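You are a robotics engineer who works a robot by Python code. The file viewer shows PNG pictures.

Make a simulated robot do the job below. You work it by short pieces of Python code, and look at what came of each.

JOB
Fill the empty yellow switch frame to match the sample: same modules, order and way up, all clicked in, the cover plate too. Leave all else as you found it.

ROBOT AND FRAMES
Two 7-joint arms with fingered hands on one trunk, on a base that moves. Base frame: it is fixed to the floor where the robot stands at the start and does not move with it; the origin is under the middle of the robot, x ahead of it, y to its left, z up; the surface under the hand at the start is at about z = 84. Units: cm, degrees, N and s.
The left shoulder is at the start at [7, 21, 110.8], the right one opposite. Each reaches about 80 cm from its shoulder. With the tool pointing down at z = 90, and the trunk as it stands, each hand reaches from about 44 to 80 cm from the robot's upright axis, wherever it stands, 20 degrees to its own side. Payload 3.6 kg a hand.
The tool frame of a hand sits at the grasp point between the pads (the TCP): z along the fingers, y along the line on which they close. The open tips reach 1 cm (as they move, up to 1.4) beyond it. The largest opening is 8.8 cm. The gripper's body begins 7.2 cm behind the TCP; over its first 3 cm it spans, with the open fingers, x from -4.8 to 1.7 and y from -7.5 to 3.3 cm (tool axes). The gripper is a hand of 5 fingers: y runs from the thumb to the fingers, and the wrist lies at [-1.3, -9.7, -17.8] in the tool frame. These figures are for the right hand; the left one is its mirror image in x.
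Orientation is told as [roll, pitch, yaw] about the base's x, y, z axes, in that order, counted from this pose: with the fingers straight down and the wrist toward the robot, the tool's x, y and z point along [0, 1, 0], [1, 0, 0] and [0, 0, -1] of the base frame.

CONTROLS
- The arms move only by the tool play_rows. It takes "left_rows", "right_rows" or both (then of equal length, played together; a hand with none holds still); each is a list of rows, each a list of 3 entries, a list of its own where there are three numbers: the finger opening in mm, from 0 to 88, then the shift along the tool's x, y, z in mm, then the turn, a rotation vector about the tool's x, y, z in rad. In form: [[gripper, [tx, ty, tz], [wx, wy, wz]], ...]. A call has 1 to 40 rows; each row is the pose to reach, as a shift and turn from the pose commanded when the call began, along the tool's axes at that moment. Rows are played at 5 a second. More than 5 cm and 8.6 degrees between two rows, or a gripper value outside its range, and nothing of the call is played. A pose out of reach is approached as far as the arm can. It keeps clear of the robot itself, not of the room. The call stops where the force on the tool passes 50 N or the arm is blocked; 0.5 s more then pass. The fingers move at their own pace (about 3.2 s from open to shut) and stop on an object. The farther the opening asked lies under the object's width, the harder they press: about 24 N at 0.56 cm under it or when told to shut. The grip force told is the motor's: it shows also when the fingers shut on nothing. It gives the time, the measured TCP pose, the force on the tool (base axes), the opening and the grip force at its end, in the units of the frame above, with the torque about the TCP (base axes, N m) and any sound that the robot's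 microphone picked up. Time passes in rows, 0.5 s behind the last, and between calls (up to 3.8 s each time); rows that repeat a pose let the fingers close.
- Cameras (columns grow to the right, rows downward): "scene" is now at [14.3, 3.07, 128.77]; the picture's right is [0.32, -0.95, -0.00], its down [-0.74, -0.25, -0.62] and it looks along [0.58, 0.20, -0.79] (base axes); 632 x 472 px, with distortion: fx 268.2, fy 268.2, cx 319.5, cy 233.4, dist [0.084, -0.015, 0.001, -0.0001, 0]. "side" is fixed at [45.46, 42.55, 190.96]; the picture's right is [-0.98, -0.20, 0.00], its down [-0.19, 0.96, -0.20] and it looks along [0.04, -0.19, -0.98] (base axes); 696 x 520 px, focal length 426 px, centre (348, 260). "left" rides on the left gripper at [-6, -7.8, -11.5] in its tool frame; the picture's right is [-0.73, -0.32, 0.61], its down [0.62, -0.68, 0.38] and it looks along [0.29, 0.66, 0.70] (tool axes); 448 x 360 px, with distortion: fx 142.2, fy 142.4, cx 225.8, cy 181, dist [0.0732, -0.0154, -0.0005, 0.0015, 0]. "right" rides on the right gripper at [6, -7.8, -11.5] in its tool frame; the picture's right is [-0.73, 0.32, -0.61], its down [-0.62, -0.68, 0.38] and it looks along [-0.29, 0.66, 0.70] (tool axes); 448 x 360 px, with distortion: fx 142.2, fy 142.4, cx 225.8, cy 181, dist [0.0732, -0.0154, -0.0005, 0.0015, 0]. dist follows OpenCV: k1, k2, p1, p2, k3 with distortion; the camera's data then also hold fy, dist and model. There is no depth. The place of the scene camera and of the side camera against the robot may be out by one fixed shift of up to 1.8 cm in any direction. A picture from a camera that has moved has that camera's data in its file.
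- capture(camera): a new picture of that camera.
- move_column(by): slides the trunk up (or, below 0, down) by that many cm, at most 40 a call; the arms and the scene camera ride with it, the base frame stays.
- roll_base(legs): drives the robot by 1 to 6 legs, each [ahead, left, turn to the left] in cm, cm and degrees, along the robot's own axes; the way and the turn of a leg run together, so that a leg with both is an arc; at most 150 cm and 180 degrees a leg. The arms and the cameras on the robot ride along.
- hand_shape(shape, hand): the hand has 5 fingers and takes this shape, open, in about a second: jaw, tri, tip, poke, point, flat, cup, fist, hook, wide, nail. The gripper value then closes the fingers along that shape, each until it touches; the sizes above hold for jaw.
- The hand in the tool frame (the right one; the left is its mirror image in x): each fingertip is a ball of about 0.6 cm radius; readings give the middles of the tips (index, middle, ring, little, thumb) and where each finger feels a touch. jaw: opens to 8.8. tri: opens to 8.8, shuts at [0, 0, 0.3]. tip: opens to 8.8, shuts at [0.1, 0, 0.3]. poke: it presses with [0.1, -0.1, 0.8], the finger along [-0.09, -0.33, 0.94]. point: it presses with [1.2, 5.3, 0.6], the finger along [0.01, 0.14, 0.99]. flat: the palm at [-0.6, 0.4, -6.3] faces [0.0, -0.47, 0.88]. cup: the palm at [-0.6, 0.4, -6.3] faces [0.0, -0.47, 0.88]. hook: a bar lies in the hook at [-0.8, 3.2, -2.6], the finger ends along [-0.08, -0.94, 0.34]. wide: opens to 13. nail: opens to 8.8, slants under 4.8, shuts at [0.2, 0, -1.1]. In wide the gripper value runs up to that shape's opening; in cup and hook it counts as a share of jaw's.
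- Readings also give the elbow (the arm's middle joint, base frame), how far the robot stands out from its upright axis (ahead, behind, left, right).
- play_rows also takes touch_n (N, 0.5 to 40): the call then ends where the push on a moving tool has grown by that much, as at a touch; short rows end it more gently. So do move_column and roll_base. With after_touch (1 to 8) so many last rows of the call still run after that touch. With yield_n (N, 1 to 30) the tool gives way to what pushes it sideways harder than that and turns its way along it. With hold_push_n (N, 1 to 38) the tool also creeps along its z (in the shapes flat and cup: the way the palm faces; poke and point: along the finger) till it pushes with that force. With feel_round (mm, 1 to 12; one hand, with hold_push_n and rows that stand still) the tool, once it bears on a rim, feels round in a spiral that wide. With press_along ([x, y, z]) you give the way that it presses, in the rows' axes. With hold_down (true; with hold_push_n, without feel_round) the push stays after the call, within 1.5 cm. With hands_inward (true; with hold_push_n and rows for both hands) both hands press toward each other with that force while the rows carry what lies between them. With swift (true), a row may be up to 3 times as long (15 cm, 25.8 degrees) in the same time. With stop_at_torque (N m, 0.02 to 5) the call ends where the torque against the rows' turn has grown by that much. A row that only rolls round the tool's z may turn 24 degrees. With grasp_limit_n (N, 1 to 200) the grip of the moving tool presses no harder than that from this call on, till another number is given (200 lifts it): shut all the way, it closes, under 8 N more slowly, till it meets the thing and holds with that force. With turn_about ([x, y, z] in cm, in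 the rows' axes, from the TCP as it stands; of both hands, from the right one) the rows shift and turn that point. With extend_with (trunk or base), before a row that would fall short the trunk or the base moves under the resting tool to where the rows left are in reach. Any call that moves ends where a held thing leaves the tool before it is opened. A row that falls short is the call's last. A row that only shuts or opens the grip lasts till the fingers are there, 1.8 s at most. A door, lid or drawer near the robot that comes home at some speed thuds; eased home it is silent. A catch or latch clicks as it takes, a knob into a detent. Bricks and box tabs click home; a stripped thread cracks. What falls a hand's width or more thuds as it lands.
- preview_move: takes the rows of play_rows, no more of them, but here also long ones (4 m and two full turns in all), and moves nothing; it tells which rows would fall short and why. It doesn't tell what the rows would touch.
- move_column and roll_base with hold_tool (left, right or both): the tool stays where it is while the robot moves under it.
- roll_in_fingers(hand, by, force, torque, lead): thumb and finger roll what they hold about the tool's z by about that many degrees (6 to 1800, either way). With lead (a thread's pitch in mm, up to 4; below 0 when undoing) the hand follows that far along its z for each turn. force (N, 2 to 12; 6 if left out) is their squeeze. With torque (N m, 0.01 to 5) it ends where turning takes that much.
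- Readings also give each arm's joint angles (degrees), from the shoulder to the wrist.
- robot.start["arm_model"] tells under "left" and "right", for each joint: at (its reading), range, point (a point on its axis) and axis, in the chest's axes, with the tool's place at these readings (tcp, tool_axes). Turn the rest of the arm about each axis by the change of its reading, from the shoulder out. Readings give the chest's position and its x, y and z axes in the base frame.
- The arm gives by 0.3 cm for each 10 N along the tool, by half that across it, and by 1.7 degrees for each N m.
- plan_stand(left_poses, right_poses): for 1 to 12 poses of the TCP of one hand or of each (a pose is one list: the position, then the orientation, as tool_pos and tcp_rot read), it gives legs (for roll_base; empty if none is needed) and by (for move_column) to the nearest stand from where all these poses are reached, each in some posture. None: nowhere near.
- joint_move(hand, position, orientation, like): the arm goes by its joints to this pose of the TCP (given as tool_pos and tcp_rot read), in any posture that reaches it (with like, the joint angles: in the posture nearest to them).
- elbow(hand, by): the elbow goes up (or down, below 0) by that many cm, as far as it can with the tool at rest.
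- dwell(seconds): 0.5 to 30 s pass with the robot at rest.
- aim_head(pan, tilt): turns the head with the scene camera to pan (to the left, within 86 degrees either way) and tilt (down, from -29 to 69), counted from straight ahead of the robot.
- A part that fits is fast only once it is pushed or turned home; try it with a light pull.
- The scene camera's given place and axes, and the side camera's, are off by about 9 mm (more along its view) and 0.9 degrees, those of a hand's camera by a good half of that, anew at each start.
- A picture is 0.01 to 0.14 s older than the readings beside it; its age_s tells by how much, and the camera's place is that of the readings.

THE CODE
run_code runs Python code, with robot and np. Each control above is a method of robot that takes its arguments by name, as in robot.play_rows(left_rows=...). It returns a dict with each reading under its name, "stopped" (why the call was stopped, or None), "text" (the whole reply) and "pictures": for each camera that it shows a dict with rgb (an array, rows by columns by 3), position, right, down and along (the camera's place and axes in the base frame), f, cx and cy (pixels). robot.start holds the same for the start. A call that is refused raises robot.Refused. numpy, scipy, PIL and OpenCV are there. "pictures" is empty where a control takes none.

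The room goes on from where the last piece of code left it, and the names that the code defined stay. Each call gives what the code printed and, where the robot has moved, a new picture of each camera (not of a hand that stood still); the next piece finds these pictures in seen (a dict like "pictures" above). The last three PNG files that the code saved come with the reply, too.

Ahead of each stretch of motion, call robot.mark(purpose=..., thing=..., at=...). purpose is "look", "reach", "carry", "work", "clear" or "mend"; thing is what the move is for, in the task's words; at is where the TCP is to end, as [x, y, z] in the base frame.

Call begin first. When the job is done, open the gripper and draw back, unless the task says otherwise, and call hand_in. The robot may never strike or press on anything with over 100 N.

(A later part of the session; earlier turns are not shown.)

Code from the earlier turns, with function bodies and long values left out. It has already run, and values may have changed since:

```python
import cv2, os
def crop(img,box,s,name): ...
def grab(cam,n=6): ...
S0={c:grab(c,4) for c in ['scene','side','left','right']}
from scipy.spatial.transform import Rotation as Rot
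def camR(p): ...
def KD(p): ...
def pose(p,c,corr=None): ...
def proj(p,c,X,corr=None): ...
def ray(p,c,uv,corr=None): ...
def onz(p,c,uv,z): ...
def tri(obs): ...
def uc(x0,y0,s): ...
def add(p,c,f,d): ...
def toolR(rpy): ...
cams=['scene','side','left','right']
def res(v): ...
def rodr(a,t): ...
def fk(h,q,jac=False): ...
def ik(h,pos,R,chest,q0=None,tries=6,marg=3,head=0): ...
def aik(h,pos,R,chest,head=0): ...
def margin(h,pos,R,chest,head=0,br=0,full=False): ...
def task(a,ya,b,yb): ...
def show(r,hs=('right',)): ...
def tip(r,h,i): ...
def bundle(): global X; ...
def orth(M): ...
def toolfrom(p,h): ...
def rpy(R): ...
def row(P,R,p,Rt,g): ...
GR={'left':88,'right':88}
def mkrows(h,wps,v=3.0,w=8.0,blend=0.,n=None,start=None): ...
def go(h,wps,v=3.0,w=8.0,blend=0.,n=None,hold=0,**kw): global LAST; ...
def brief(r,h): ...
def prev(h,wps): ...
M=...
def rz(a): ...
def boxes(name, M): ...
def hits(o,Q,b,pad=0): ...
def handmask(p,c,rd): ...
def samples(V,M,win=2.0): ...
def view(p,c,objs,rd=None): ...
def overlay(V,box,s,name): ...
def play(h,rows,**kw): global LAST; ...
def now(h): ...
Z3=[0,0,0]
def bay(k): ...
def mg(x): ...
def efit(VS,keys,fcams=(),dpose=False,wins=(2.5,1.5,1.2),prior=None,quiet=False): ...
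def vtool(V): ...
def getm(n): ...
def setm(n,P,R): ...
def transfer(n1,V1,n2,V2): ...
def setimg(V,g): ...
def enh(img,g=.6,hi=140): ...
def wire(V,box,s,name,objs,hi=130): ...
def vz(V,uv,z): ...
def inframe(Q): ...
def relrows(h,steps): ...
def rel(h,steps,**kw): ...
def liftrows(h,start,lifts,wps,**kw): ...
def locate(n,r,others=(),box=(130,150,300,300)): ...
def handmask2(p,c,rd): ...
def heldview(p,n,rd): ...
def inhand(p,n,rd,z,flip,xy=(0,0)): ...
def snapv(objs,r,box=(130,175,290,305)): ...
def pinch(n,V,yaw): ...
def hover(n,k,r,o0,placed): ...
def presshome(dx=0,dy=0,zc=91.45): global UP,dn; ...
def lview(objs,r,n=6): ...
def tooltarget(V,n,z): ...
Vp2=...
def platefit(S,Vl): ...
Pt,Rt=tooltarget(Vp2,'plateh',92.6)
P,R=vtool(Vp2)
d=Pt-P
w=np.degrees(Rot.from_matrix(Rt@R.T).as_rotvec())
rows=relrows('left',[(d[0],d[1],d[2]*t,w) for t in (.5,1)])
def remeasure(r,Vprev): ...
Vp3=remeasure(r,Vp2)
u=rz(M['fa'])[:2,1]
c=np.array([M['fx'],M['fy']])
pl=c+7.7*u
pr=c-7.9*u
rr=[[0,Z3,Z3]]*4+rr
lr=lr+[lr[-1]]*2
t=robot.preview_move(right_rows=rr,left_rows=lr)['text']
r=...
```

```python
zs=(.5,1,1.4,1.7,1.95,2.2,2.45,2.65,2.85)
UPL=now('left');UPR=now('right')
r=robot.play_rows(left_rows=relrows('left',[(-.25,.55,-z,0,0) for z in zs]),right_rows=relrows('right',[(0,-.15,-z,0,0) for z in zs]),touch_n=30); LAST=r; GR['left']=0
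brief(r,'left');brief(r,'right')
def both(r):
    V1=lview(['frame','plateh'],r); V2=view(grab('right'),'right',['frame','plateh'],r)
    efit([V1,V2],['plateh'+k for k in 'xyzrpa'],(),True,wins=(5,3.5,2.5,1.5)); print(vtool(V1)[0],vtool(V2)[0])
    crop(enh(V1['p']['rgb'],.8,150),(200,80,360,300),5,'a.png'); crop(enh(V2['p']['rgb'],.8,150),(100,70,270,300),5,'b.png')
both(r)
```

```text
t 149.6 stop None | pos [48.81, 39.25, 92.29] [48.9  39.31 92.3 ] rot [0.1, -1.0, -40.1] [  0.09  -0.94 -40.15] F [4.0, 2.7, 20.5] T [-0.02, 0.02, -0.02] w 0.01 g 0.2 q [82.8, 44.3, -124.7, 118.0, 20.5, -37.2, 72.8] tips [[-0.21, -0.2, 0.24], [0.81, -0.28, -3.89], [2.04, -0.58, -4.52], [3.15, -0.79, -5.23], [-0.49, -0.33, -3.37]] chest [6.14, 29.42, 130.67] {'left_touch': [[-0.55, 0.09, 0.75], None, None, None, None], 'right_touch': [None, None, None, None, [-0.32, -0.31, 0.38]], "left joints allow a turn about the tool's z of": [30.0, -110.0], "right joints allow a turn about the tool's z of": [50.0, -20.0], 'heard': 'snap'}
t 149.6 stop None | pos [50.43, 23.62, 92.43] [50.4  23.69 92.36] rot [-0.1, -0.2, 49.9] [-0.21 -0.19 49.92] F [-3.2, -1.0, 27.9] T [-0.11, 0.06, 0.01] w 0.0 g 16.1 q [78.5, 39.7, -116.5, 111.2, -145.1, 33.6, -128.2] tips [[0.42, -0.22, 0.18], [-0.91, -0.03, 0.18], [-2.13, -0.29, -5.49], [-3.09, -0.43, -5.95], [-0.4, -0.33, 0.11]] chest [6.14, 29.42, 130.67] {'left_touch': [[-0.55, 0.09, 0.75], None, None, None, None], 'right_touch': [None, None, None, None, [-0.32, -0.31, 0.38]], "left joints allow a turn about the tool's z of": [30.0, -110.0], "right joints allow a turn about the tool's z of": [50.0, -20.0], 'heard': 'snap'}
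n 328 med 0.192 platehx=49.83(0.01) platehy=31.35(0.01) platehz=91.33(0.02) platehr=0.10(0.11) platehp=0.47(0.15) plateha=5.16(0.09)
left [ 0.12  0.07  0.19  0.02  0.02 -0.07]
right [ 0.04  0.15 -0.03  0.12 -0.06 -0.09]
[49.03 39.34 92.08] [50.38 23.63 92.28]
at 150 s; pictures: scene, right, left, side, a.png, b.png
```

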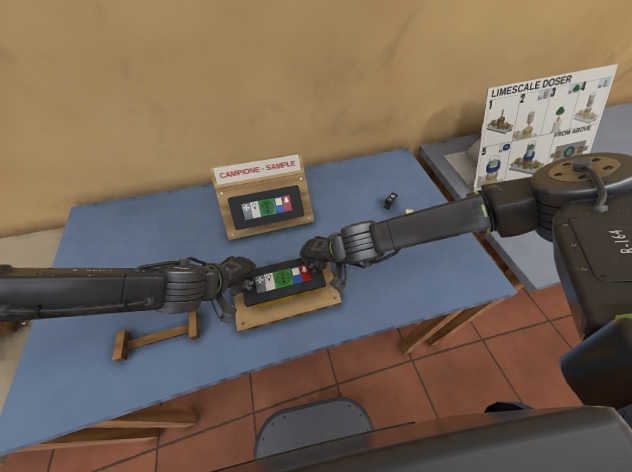

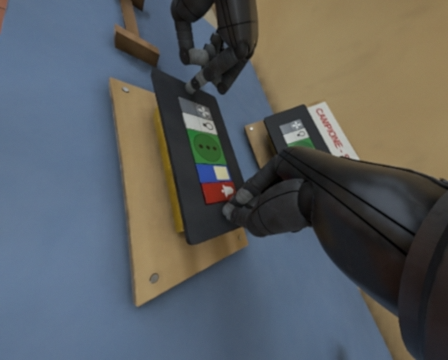

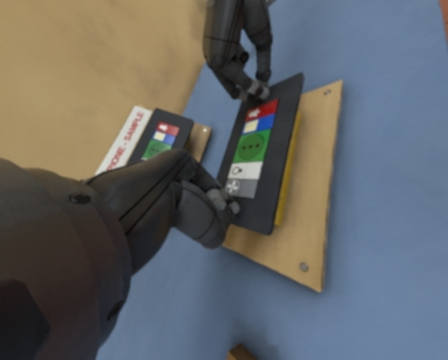

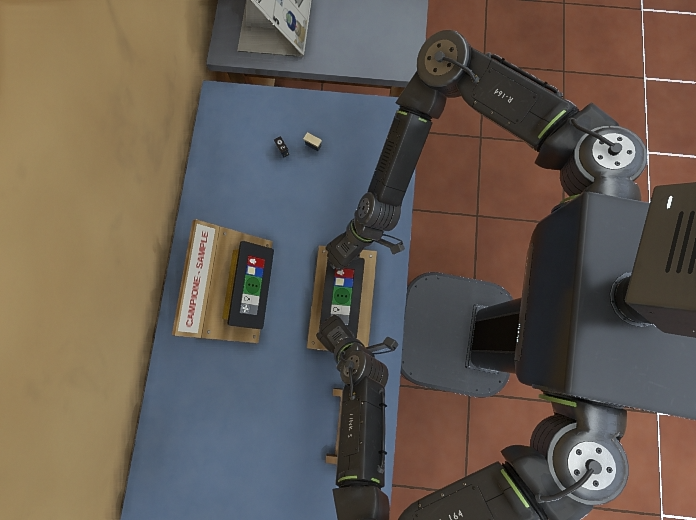

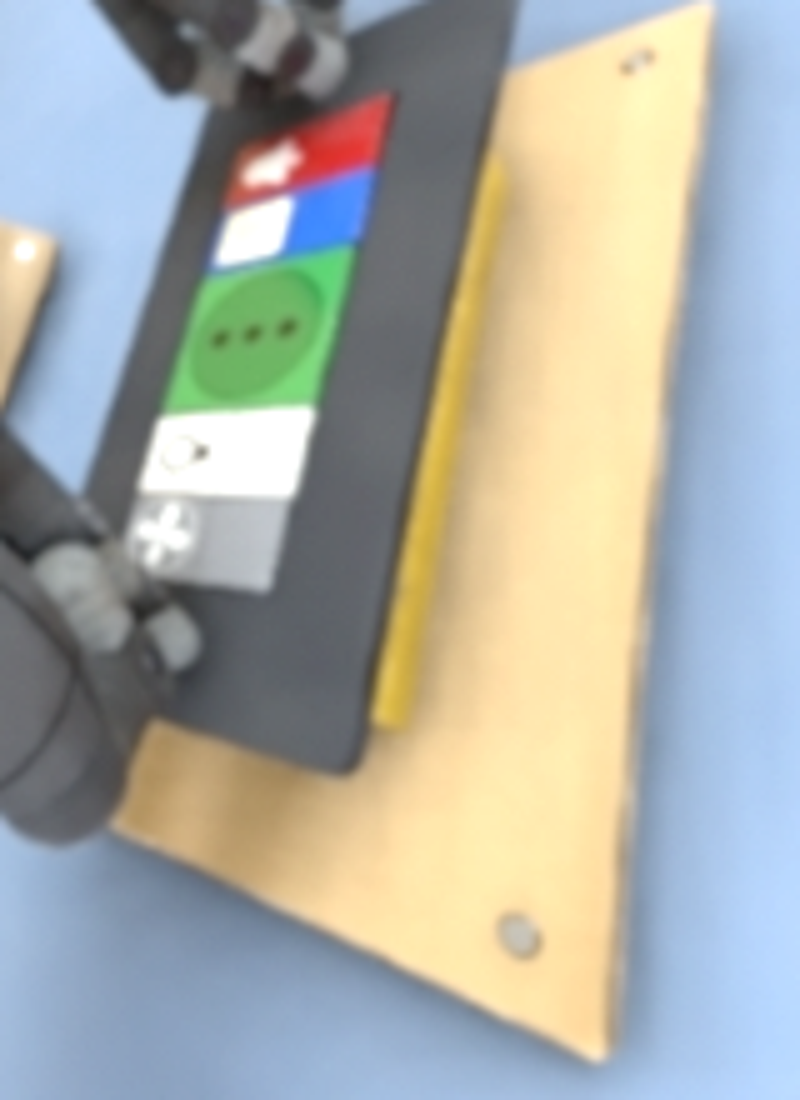

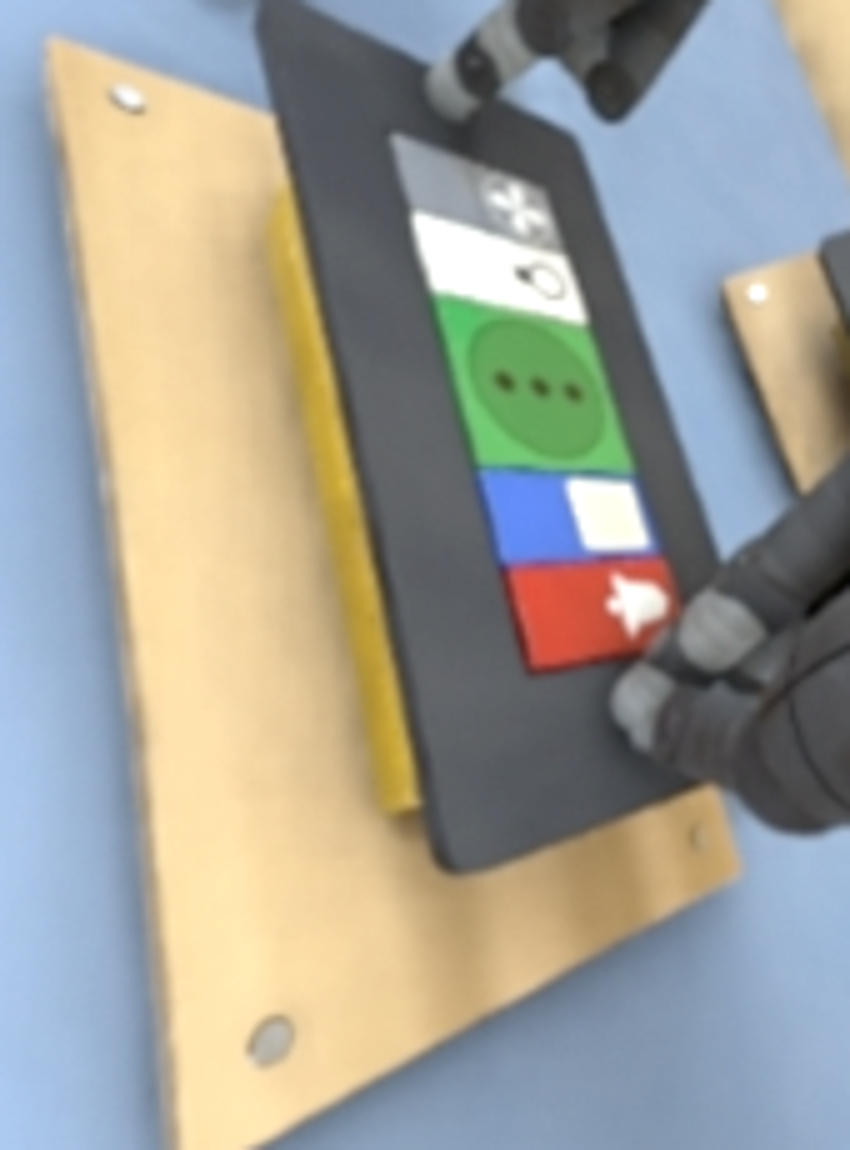

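```python
print(r['text'][-120:])
r=robot.play_rows(left_rows=relrows('left',[(0,0,-z,0,0) for z in (.2,.4,.5)]),right_rows=relrows('right',[(0,0,-z,0,0) for z in (.05,.1,.12)]),touch_n=15); LAST=r
brief(r,'left');brief(r,'right'); both(r)
```

```text
axes: [[1.0, 0.0009, 0.0018], [-0.0009, 1.0, -0.0003], [-0.0018, 0.0003, 1.0]]
head pan, tilt: [-10.0, 55.0]
heard: snap
t 150.9 stop None | pos [48.81, 39.25, 92.3] [48.89 39.32 92.26] rot [0.1, -1.1, -40.3] [  0.14  -1.09 -40.28] F [6.7, 3.5, 32.2] T [-0.12, 0.03, 0.03] w 0.01 g 0.1 q [82.6, 44.4, -124.5, 117.9, 20.2, -37.0, 72.8] tips [[-0.21, -0.2, 0.24], [0.81, -0.28, -3.89], [2.04, -0.58, -4.52], [3.15, -0.79, -5.23], [-0.49, -0.33, -3.37]] chest [6.06, 29.54, 130.61] {'left_touch': [[-0.56, 0.1, 0.92], None, None, None, None], 'right_touch': [None, None, None, None, [-0.35, -0.34, 0.36]], "left joints allow a turn about the tool's z of": [30.0, -50.0], "right joints allow a turn about the tool's z of": [50.0, -20.0]}
t 150.9 stop None | pos [50.41, 23.6, 92.44] [50.38 23.68 92.38] rot [-0.4, -0.2, 50.0] [-0.42 -0.19 49.97] F [-3.3, -2.4, 30.5] T [-0.12, 0.05, 0.0] w 0.0 g 16.5 q [78.5, 39.6, -116.5, 111.1, -145.0, 33.6, -128.2] tips [[0.42, -0.22, 0.18], [-0.91, 0.09, 0.19], [-2.13, -0.29, -5.49], [-3.09, -0.43, -5.95], [-0.4, -0.33, 0.11]] chest [6.06, 29.54, 130.61] {'left_touch': [[-0.56, 0.1, 0.92], None, None, None, None], 'right_touch': [None, None, None, None, [-0.35, -0.34, 0.36]], "left joints allow a turn about the tool's z of": [30.0, -50.0], "right joints allow a turn about the tool's z of": [50.0, -20.0]}
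n 334 med 0.186 platehx=49.83(0.01) platehy=31.35(0.01) platehz=91.33(0.02) platehr=0.06(0.11) platehp=0.47(0.15) plateha=5.13(0.09)
left [ 0.05  0.02  0.14  0.05  0.01 -0.13]
right [ 0.03  0.16 -0.03  0.11 -0.05 -0.09]
[49.03 39.34 92.09] [50.35 23.62 92.28]
at 151 s; pictures: scene, side, a.png, b.png
```

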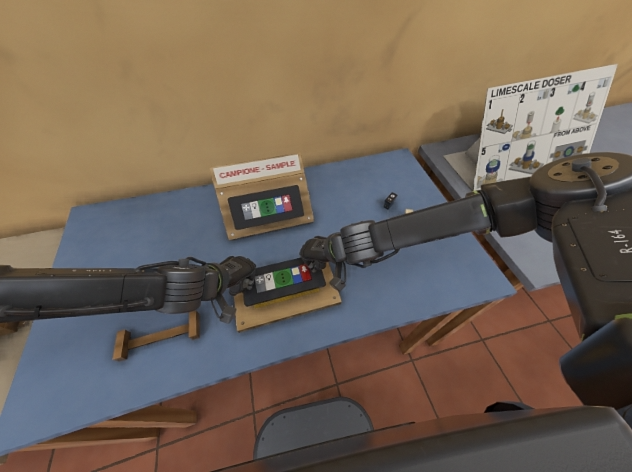

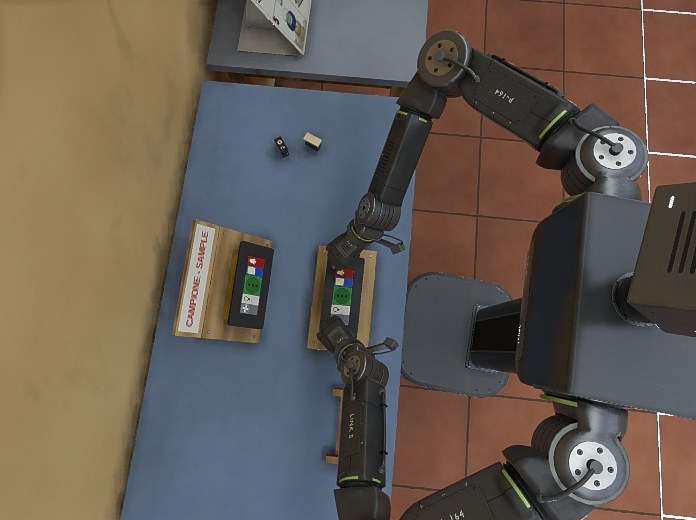

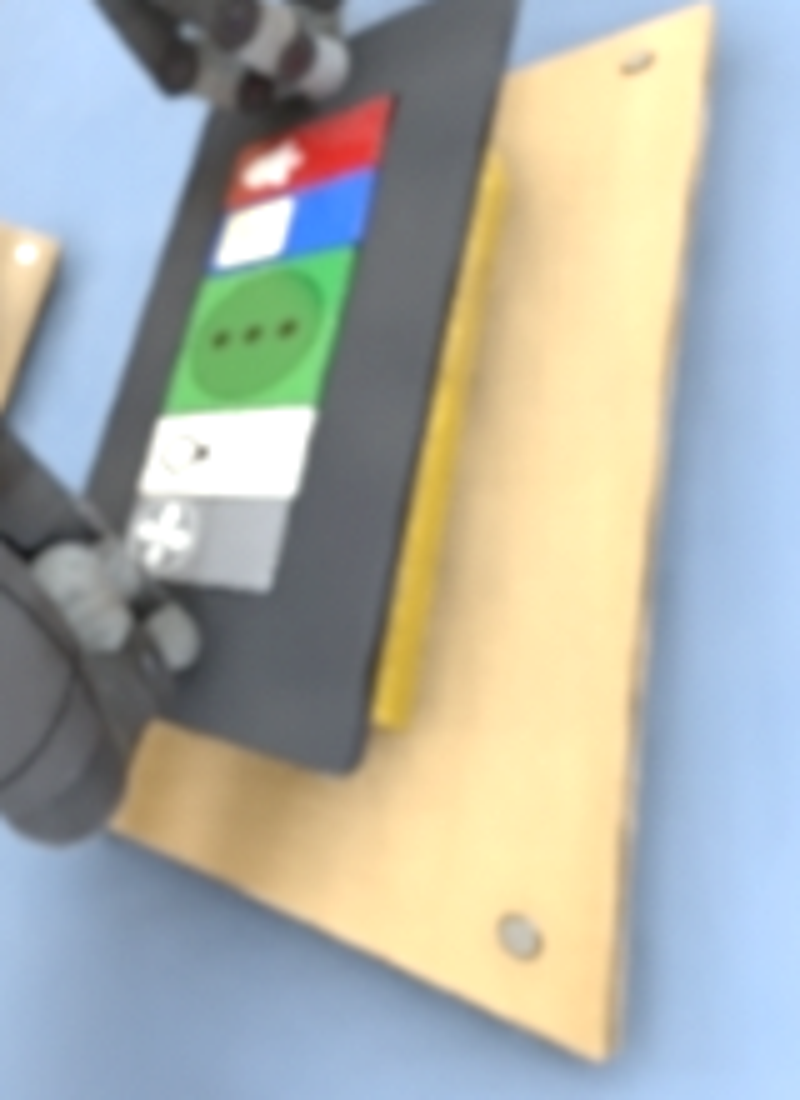

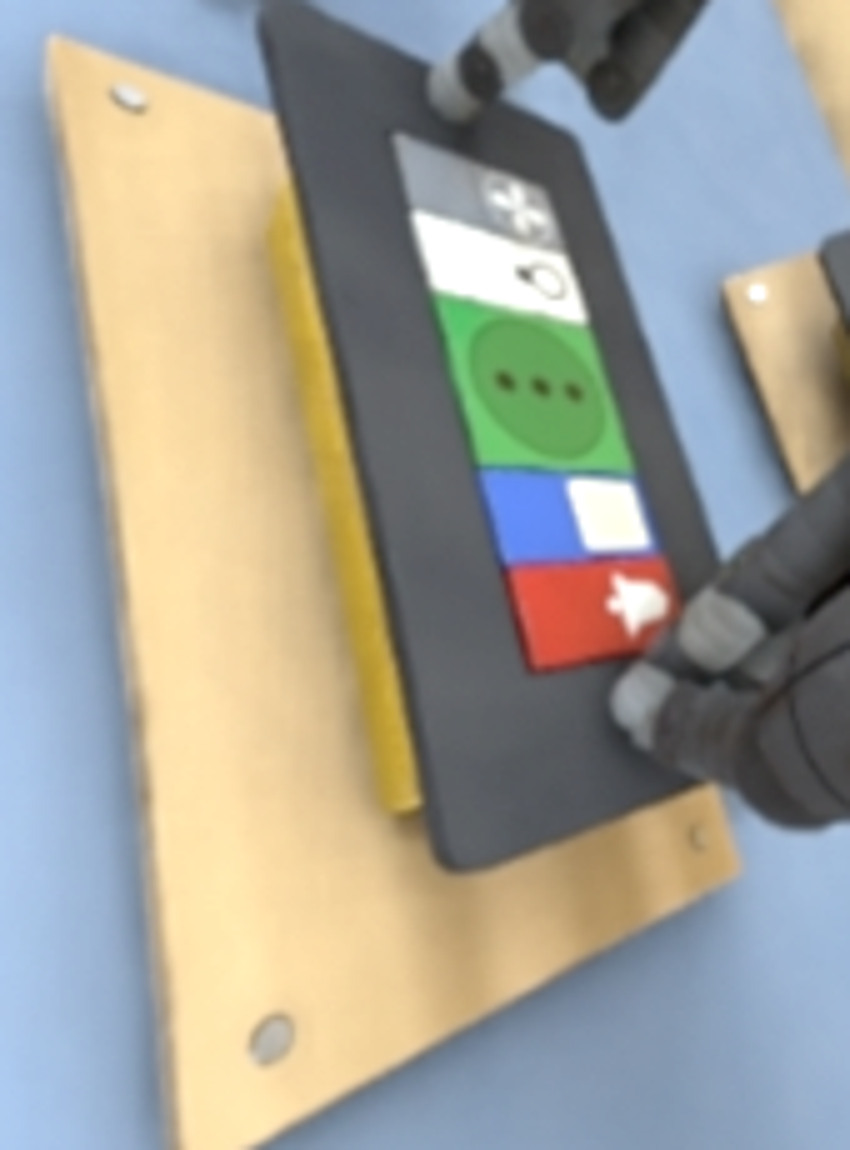

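```python
robot.mark(purpose='reach',thing='cover plate',at=[49.9,30.9,91.2])
rr=liftrows('right',(UPR[0]+[0,-.15,-2.97],UPR[1]),[1.2,2.8],[[50.5,8,99,0,0,35,88]],n=9,blend=2)
lr=liftrows('left',(UPL[0]+[-.25,.55,-3.35],UPL[1]),[1.4,3.1],[[49.8,30.9,94.2,0,0,M['fa'],0]],n=9,blend=2)
t=robot.preview_move(right_rows=rr,left_rows=lr)['text']; print(t)
if t.startswith('every'):
    r=robot.play_rows(right_rows=rr,left_rows=lr); LAST=r; GR['right']=88; brief(r,'right')
    r=robot.hand_shape(shape='wide',hand='left'); LAST=r; GR['left']=130; brief(r,'left')
    V1=lview(['frame','plateh'],r); efit([V1],['plateh'+k for k in 'xyzrpa'],(),True,wins=(5,3.5,2.5,1.5))
    Vr,Vs=platefit({c:grab(c,4) for c in ('side','right')},V1); print(vtool(V1)[0])
```

```text
every row is in reach
left fingertips at the last pose, as now bent (base frame): [[49.6, 30.5, 94.0], [49.4, 31.5, 98.1], [48.9, 32.8, 98.8], [48.6, 33.9, 99.4], [49.5, 30.2, 97.6]]
right fingertips at the last pose, as now bent (base frame): [[50.2, 8.1, 98.7], [51.1, 7.3, 98.7], [51.5, 6.0, 104.4], [52.0, 5.2, 104.8], [50.5, 7.4, 98.8]]
t 154.5 stop None | pos [50.54, 8.06, 98.98] [50.58  8.12 99.02] rot [0.1, -0.4, 35.3] [ 0.08 -0.4  35.27] F [0.0, -0.2, -0.5] T [-0.01, -0.02, -0.05] w 7.98 g 0.1 q [94.1, 68.7, -123.6, 123.5, -132.6, 32.2, -138.8] tips [[0.73, 4.99, 0.21], [-0.66, 4.84, 0.33], [-2.1, -0.62, -4.71], [-3.06, -0.75, -5.22], [-0.02, -5.0, 0.1]] chest [6.6, 29.45, 130.66] {"left joints allow a turn about the tool's z of": [360.0, -90.0], "right joints allow a turn about the tool's z of": [320.0, -10.0]}
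t 155.6 stop None | pos [49.76, 30.58, 94.15] [49.88 30.63 94.05] rot [-0.2, 0.3, 5.3] [-0.18  0.34  5.28] F [0.0, 0.4, 0.4] T [0.01, 0.01, 0.01] w 12.28 g 0.0 q [81.5, 17.4, -118.1, 113.4, 33.5, -80.7, 118.5] tips [[-0.3, 6.74, -0.87], [0.99, 6.6, -0.82], [2.42, 6.28, -0.87], [3.89, 5.84, -2.41], [0.14, -6.65, -0.97]] chest [6.61, 29.45, 130.66] {}
n 163 med 0.11 platehx=49.84(0.02) platehy=31.41(0.02) platehz=91.39(0.03) platehr=-1.17(0.24) platehp=1.65(0.35) plateha=4.62(0.11)
left [-0.05  0.05  0.01 -0.08 -0.07 -0.01]
n 416 med 0.195 platehx=49.85(0.01) platehy=31.38(0.01) platehz=91.35(0.02) platehr=-0.72(0.14) platehp=1.22(0.24) plateha=4.79(0.08)
left [-0.01  0.02  0.01 -0.11 -0.13  0.05]
right [-0.02  0.13 -0.05 -0.08 -0.1  -0.18]
side [-0.   -0.   -0.    0.   -0.01  0.  ]
[49.97 30.74 93.93]
at 158 s; pictures: scene, right, left, side
```

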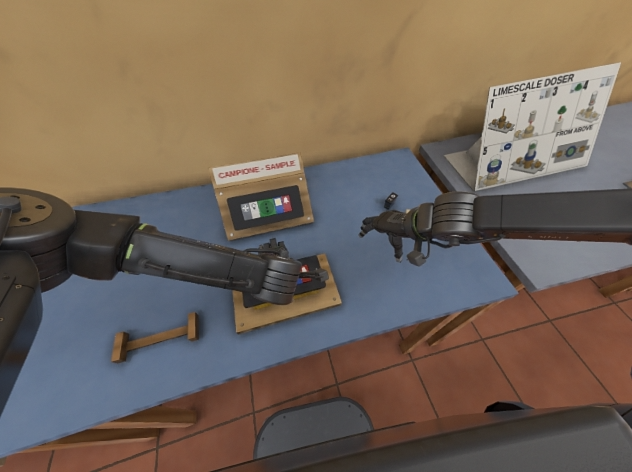

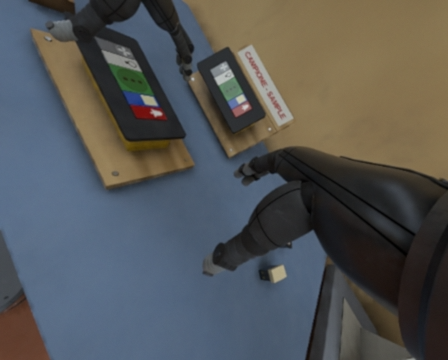

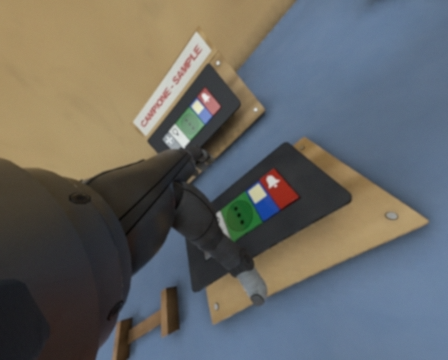

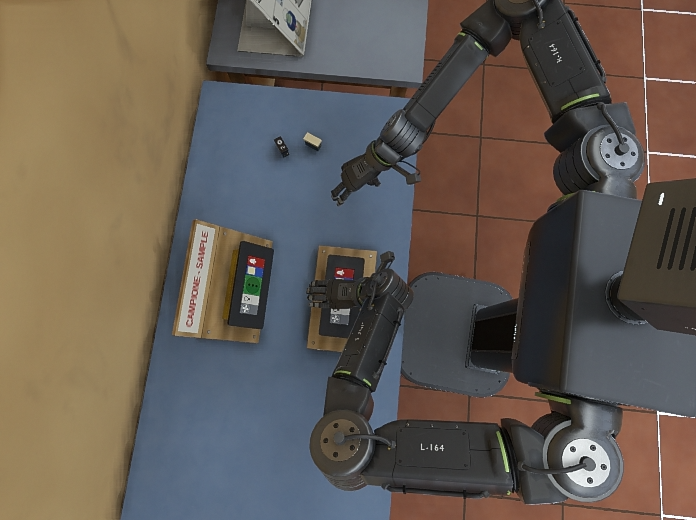

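```python
P=vtool(V1)[0]; d=np.array([49.93,30.85,91.15])-P
r=rel('left',[(d[0],d[1],d[2]*t,(-3*t,0,0),102) for t in (.2,.45,.7,.9,1,1)]+[(d[0],d[1],d[2],(-3,0,0),76)]*2,grasp_limit_n=14)
robot.mark(purpose='work',thing='cover plate',at=[49.9,30.85,91.3])
pA=grab('right',8); F0=r['left_ft_force'][2]; up=.2+max(0,F0)*.035
r=rel('left',[(0,0,up/2),(0,0,up),(0,0,up),(0,0,up)],touch_n=8+max(0,F0))
pB=grab('right',8)
both_=np.hstack([enh(pA['rgb'],.8,150)[0:195,25:215],enh(pB['rgb'],.8,150)[0:195,25:215]]); crop(both_,(0,0,380,195),3.5,'a.png')
```

```text
t 162.6 stop None | pos [49.79, 30.94, 91.64] [49.89 30.98 91.56] rot [-3.0, 0.3, 5.3] [-3.    0.32  5.23] F [4.8, 0.6, 3.5] T [-0.04, 0.12, -0.05] w 8.35 g 13.8 q [80.8, 17.2, -122.7, 111.5, 29.3, -75.3, 123.3] tips [[-0.49, 4.7, 0.22], [0.91, 4.79, 0.33], [2.36, 4.71, -0.02], [3.56, 4.14, -1.2], [0.06, -5.06, 0.12]] chest [6.85, 29.51, 130.57] {'left_mean force': [2.07, 0.12, 1.21], 'left_touch': [[-0.41, 4.46, 0.04], [0.91, 4.36, 0.4], [2.29, 4.33, 0.01], None, [-0.02, -4.52, 0.17]], 'right_mean force': [-0.08, 0.28, -0.08], "left joints allow a turn about the tool's z of": [360.0, -70.0]}
t 164.8 stop None | pos [49.89, 30.96, 91.51] [49.92 31.   91.49] rot [-3.2, 0.4, 5.2] [-3.07  0.46  5.19] F [3.5, -0.1, -3.1] T [-0.09, 0.07, -0.06] w 8.42 g 13.8 q [80.9, 17.4, -122.6, 111.8, 29.3, -75.4, 123.3] tips [[-0.49, 4.7, 0.22], [0.87, 4.82, 0.49], [2.36, 4.71, -0.02], [3.56, 4.14, -1.2], [-0.03, -4.9, 0.25]] chest [6.87, 29.32, 130.56] {'left_mean force': [3.74, -0.47, -0.88], 'left_touch': [[-0.43, 4.41, 0.05], [0.93, 4.36, 0.34], [2.32, 4.37, 0.01], None, [-0.03, -4.43, 0.2]], 'right_mean force': [-0.19, -0.19, 0.03], "left joints allow a turn about the tool's z of": [360.0, -70.0]}
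at 166 s; pictures: scene, left, side, a.png
```

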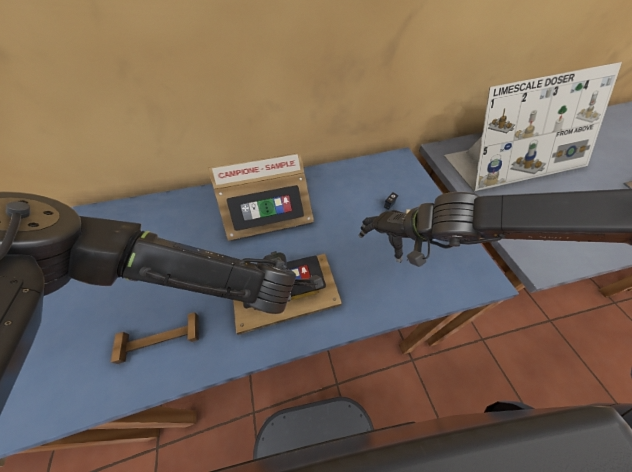

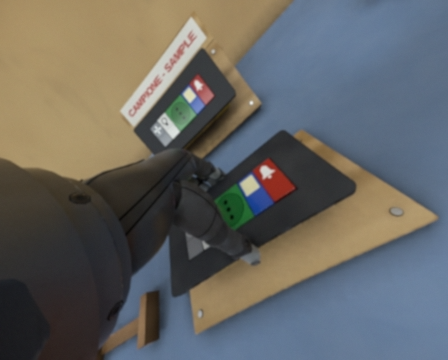

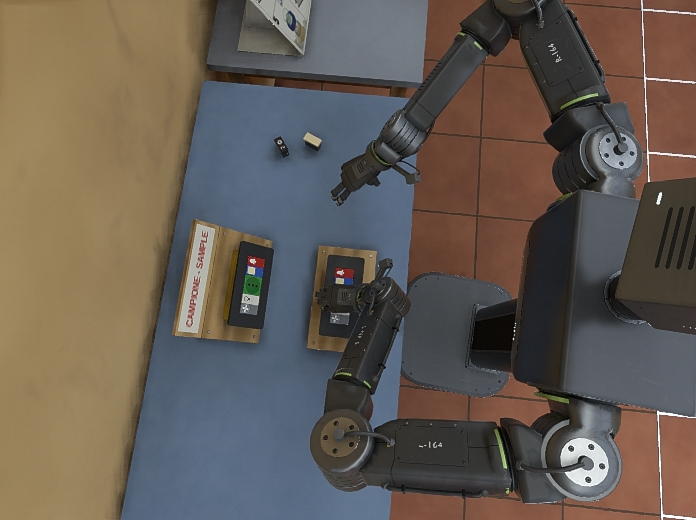

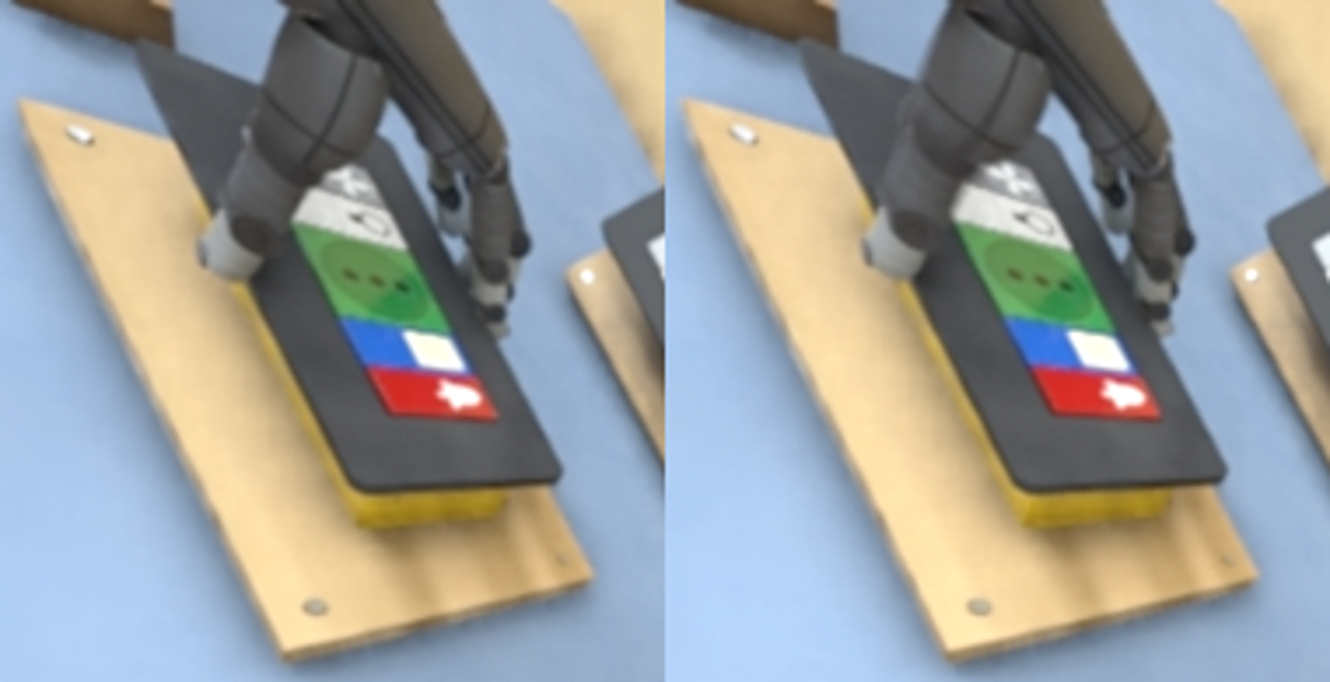

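```python
r=rel('left',[(0,0,.1)]*3,touch_n=6)
pC=grab('right',8)
def sh(a,b,box):
    A=a['rgb'][box[1]:box[3],box[0]:box[2]].mean(2).astype(np.float32);B=b['rgb'][box[1]:box[3],box[0]:box[2]].mean(2).astype(np.float32)
    return cv2.findTransformECC(A,B,np.eye(2,3,dtype=np.float32),cv2.MOTION_TRANSLATION)[1][:,2]
for nm,bx_ in dict(board=(98,165,130,195),plateR=(172,122,192,140),plateL=(56,6,72,30),red=(130,100,170,124)).items(): print(nm,sh(pA,pC,bx_))
```

```text
t 168.8 stop None | pos [49.88, 30.95, 91.51] [49.98 31.02 91.52] rot [-3.0, 0.3, 5.3] [-2.95  0.29  5.35] F [2.6, -0.5, -3.8] T [-0.07, -0.01, 0.03] w 8.14 g 14.2 q [80.8, 17.2, -122.6, 111.7, 29.4, -75.6, 123.4] tips [[-0.49, 4.7, 0.22], [0.9, 4.72, 0.32], [2.36, 4.71, -0.02], [3.56, 4.14, -1.2], [-0.03, -4.9, 0.25]] chest [6.84, 29.35, 130.57] {'left_mean force': [3.16, -0.66, -3.29], 'left_touch': [[-0.51, 4.4, 0.17], [0.88, 4.46, 0.33], [2.34, 4.45, 0.02], None, [0.04, -4.46, 0.13]], 'right_mean force': [-0.21, -0.34, 0.23], "left joints allow a turn about the tool's z of": [360.0, -70.0]}
board [-0.17  0.06]
plateR [-0.02  0.02]
plateL [ 0.   -0.04]
red [-0.07 -0.03]
at 170 s; pictures: scene, side
```

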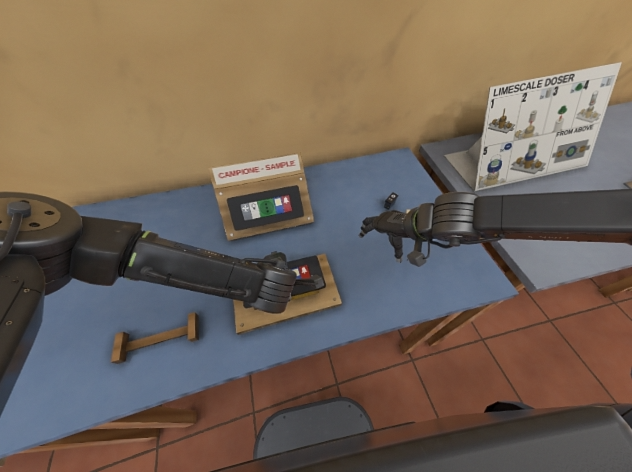

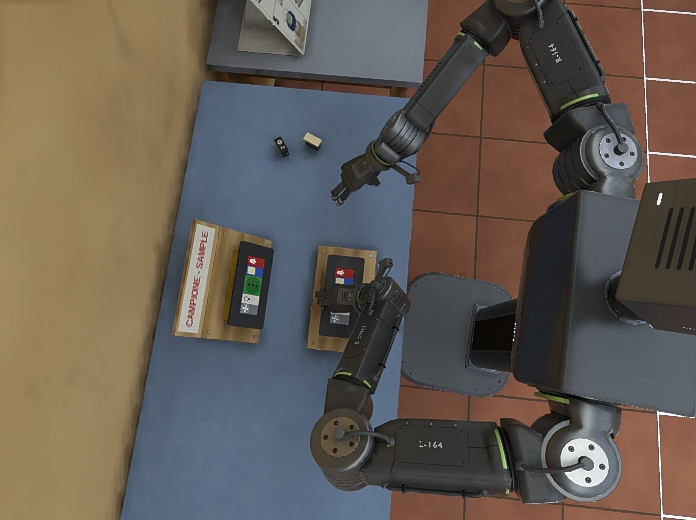

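```python
robot.mark(purpose='clear',thing='cover plate',at=[49,54,100])
r=rel('left',[(0,0,-.1,0,108)]*2)
rows=mkrows('left',[[49.9,31.5,95,-2,0,2,108],[49,54,100,0,0,-30,108]],blend=2); t=robot.preview_move(left_rows=rows)['text']; print(t)
if t.startswith('every') and r['left_width']>10: r=play('left',rows)
SF={c:grab(c,6) for c in cams}
crop(SF['side']['rgb'],(165,205,385,365),5,'a.png'); crop(SF['scene']['rgb'],(195,145,355,340),5,'b.png'); crop(enh(SF['right']['rgb'],.8,170),(20,0,300,200),4,'c.png')
for nm,bx_ in dict(tv=(270,132,294,162),cream=(300,128,326,154),sample=(170,215,275,345)).items(): print(nm,sh(S0['side'],SF['side'],bx_))
```

```text
t 171.1 stop None | pos [49.65, 31.03, 91.72] [49.8  31.04 91.66] rot [-3.0, 0.2, 5.3] [-2.97  0.21  5.32] F [-0.3, -0.2, -0.2] T [0.01, 0.03, -0.01] w 9.2 g 0.1 q [80.9, 17.3, -122.6, 111.7, 29.4, -75.6, 123.3] tips [[-0.45, 5.8, -0.18], [0.85, 5.81, -0.02], [2.26, 5.84, -0.47], [3.54, 5.17, -1.86], [0.15, -5.9, -0.34]] chest [6.79, 29.37, 130.77] {"left joints allow a turn about the tool's z of": [360.0, -70.0]}
every row is in reach
left fingertips at the last pose, as now bent (base frame): [[53.9, 50.4, 100.2], [54.6, 51.6, 100.3], [55.4, 52.8, 100.6], [55.7, 54.1, 102.3], [43.8, 56.8, 100.4]]
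tv [0.14 0.02]
cream [-0.03 -0.19]
sample [ 0.01 -0.  ]
at 175 s; pictures: scene, left, side, a.png, b.png, c.png
```

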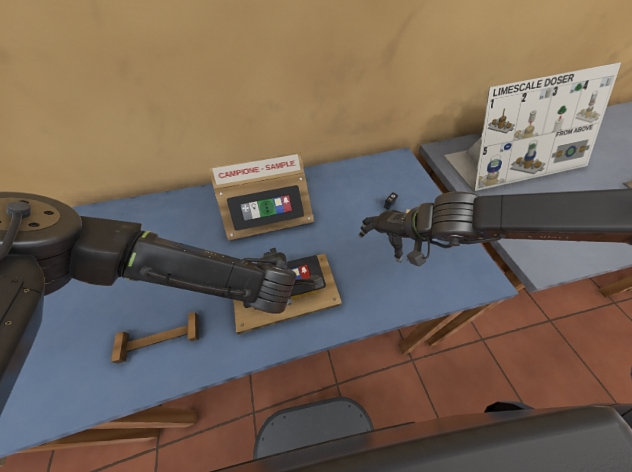

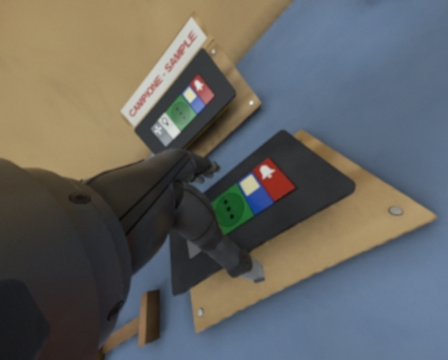

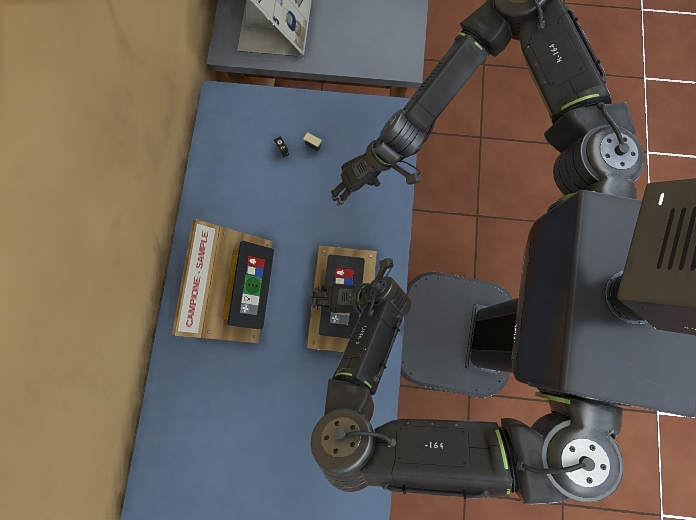

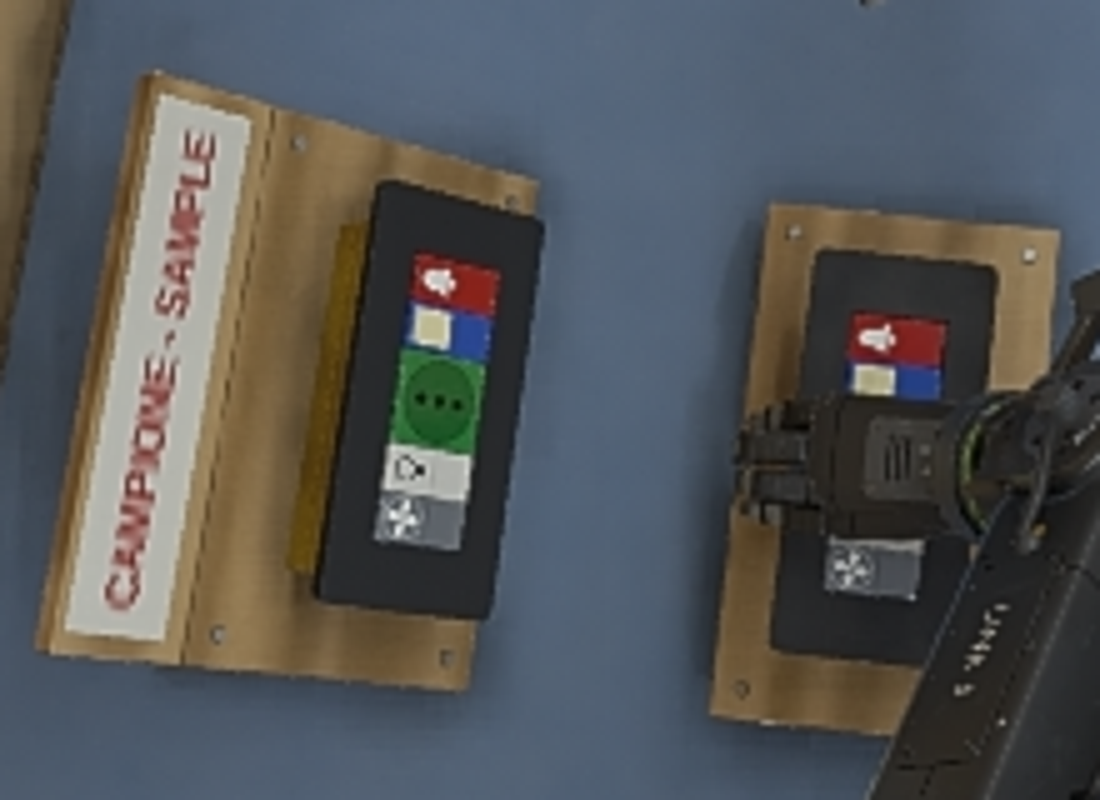

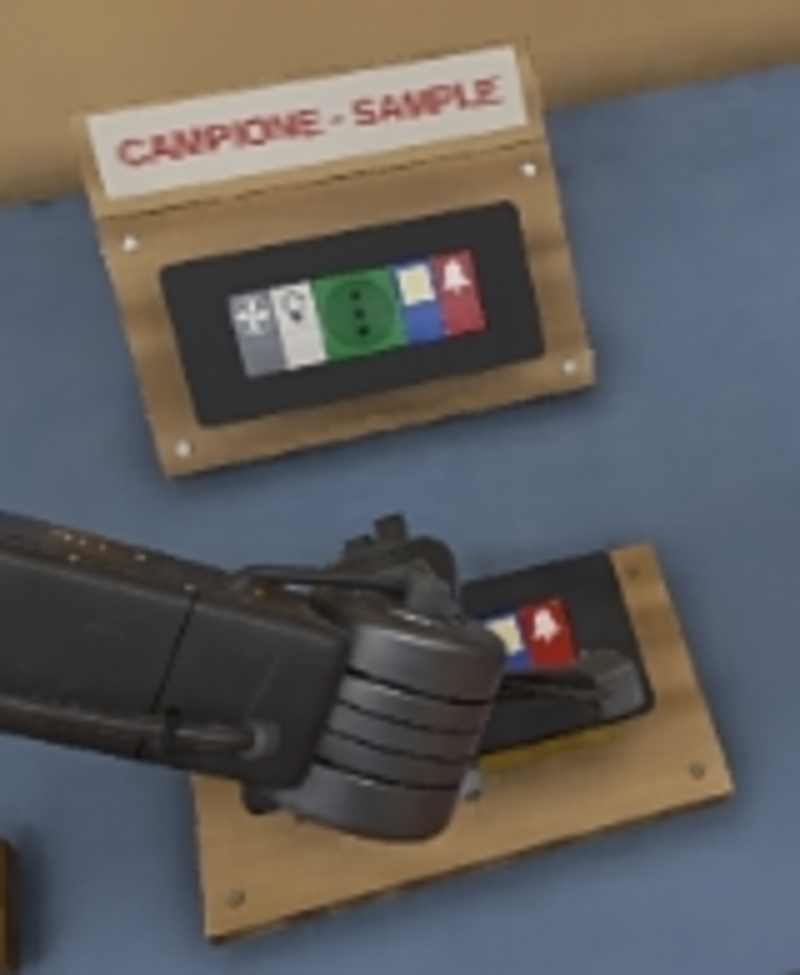

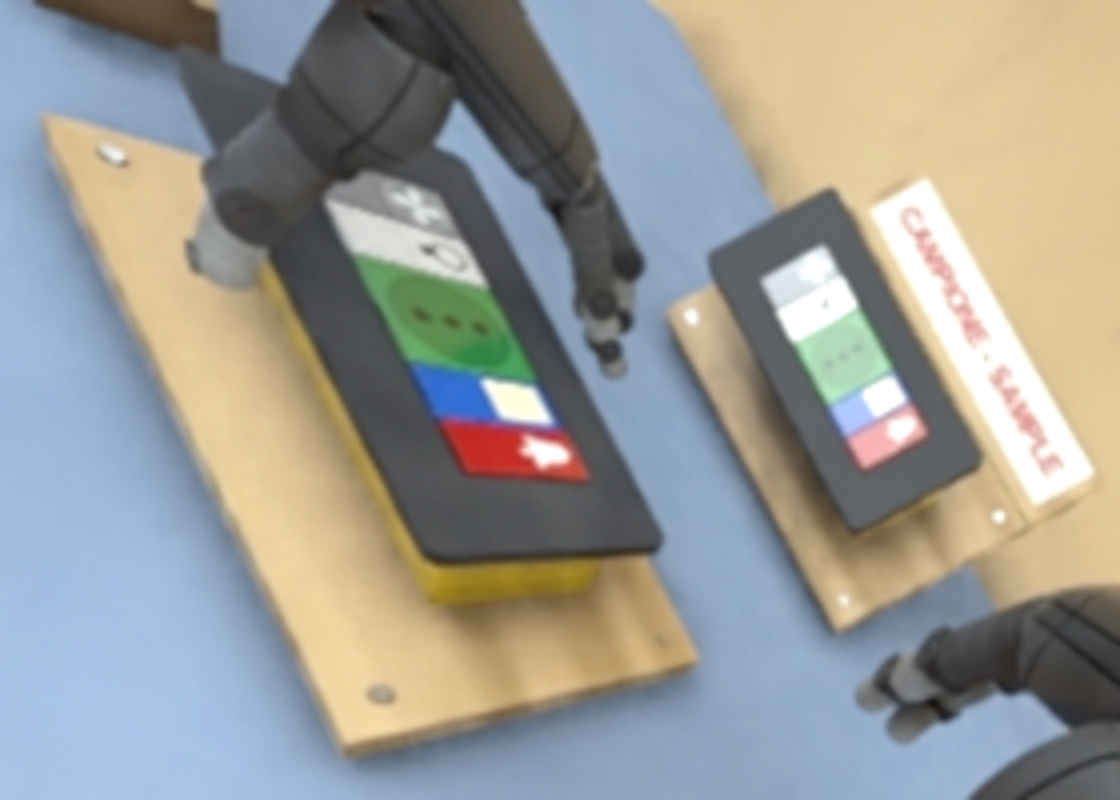

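```python
r=play('left',rows)
SF={c:grab(c,6) for c in cams}
crop(SF['side']['rgb'],(165,205,385,365),5,'a.png'); crop(SF['scene']['rgb'],(195,145,355,340),5,'b.png'); crop(enh(SF['right']['rgb'],.8,170),(20,0,300,200),4,'c.png')
for nm,bx_ in dict(board=(98,165,130,195),plateR=(172,122,192,140),plateL=(56,6,72,30),red=(130,100,170,124)).items(): print(nm,sh(pA,SF['right'],bx_))
```

```text
t 180.1 stop None | pos [48.96, 53.87, 99.92] [49.04 53.83 99.97] rot [-0.5, 0.1, -30.1] [ -0.43   0.15 -30.07] F [0.7, 0.3, -0.1] T [0.01, 0.03, 0.02] w 10.35 g 0.0 q [96.3, 75.4, -124.4, 127.1, 48.0, -34.9, 41.4] tips [[-0.48, 5.97, -0.31], [1.02, 6.04, -0.26], [2.28, 6.1, -0.59], [3.55, 5.64, -2.33], [-0.07, -5.97, -0.41]] chest [6.59, 29.5, 130.67] {"left joints allow a turn about the tool's z of": [10.0, -120.0]}
board [0.35 0.47]
plateR [0.12 0.52]
plateL [-0.33 -0.62]
red [0.22 0.4 ]
at 183 s; pictures: scene, left, side, a.png, b.png, c.png
```

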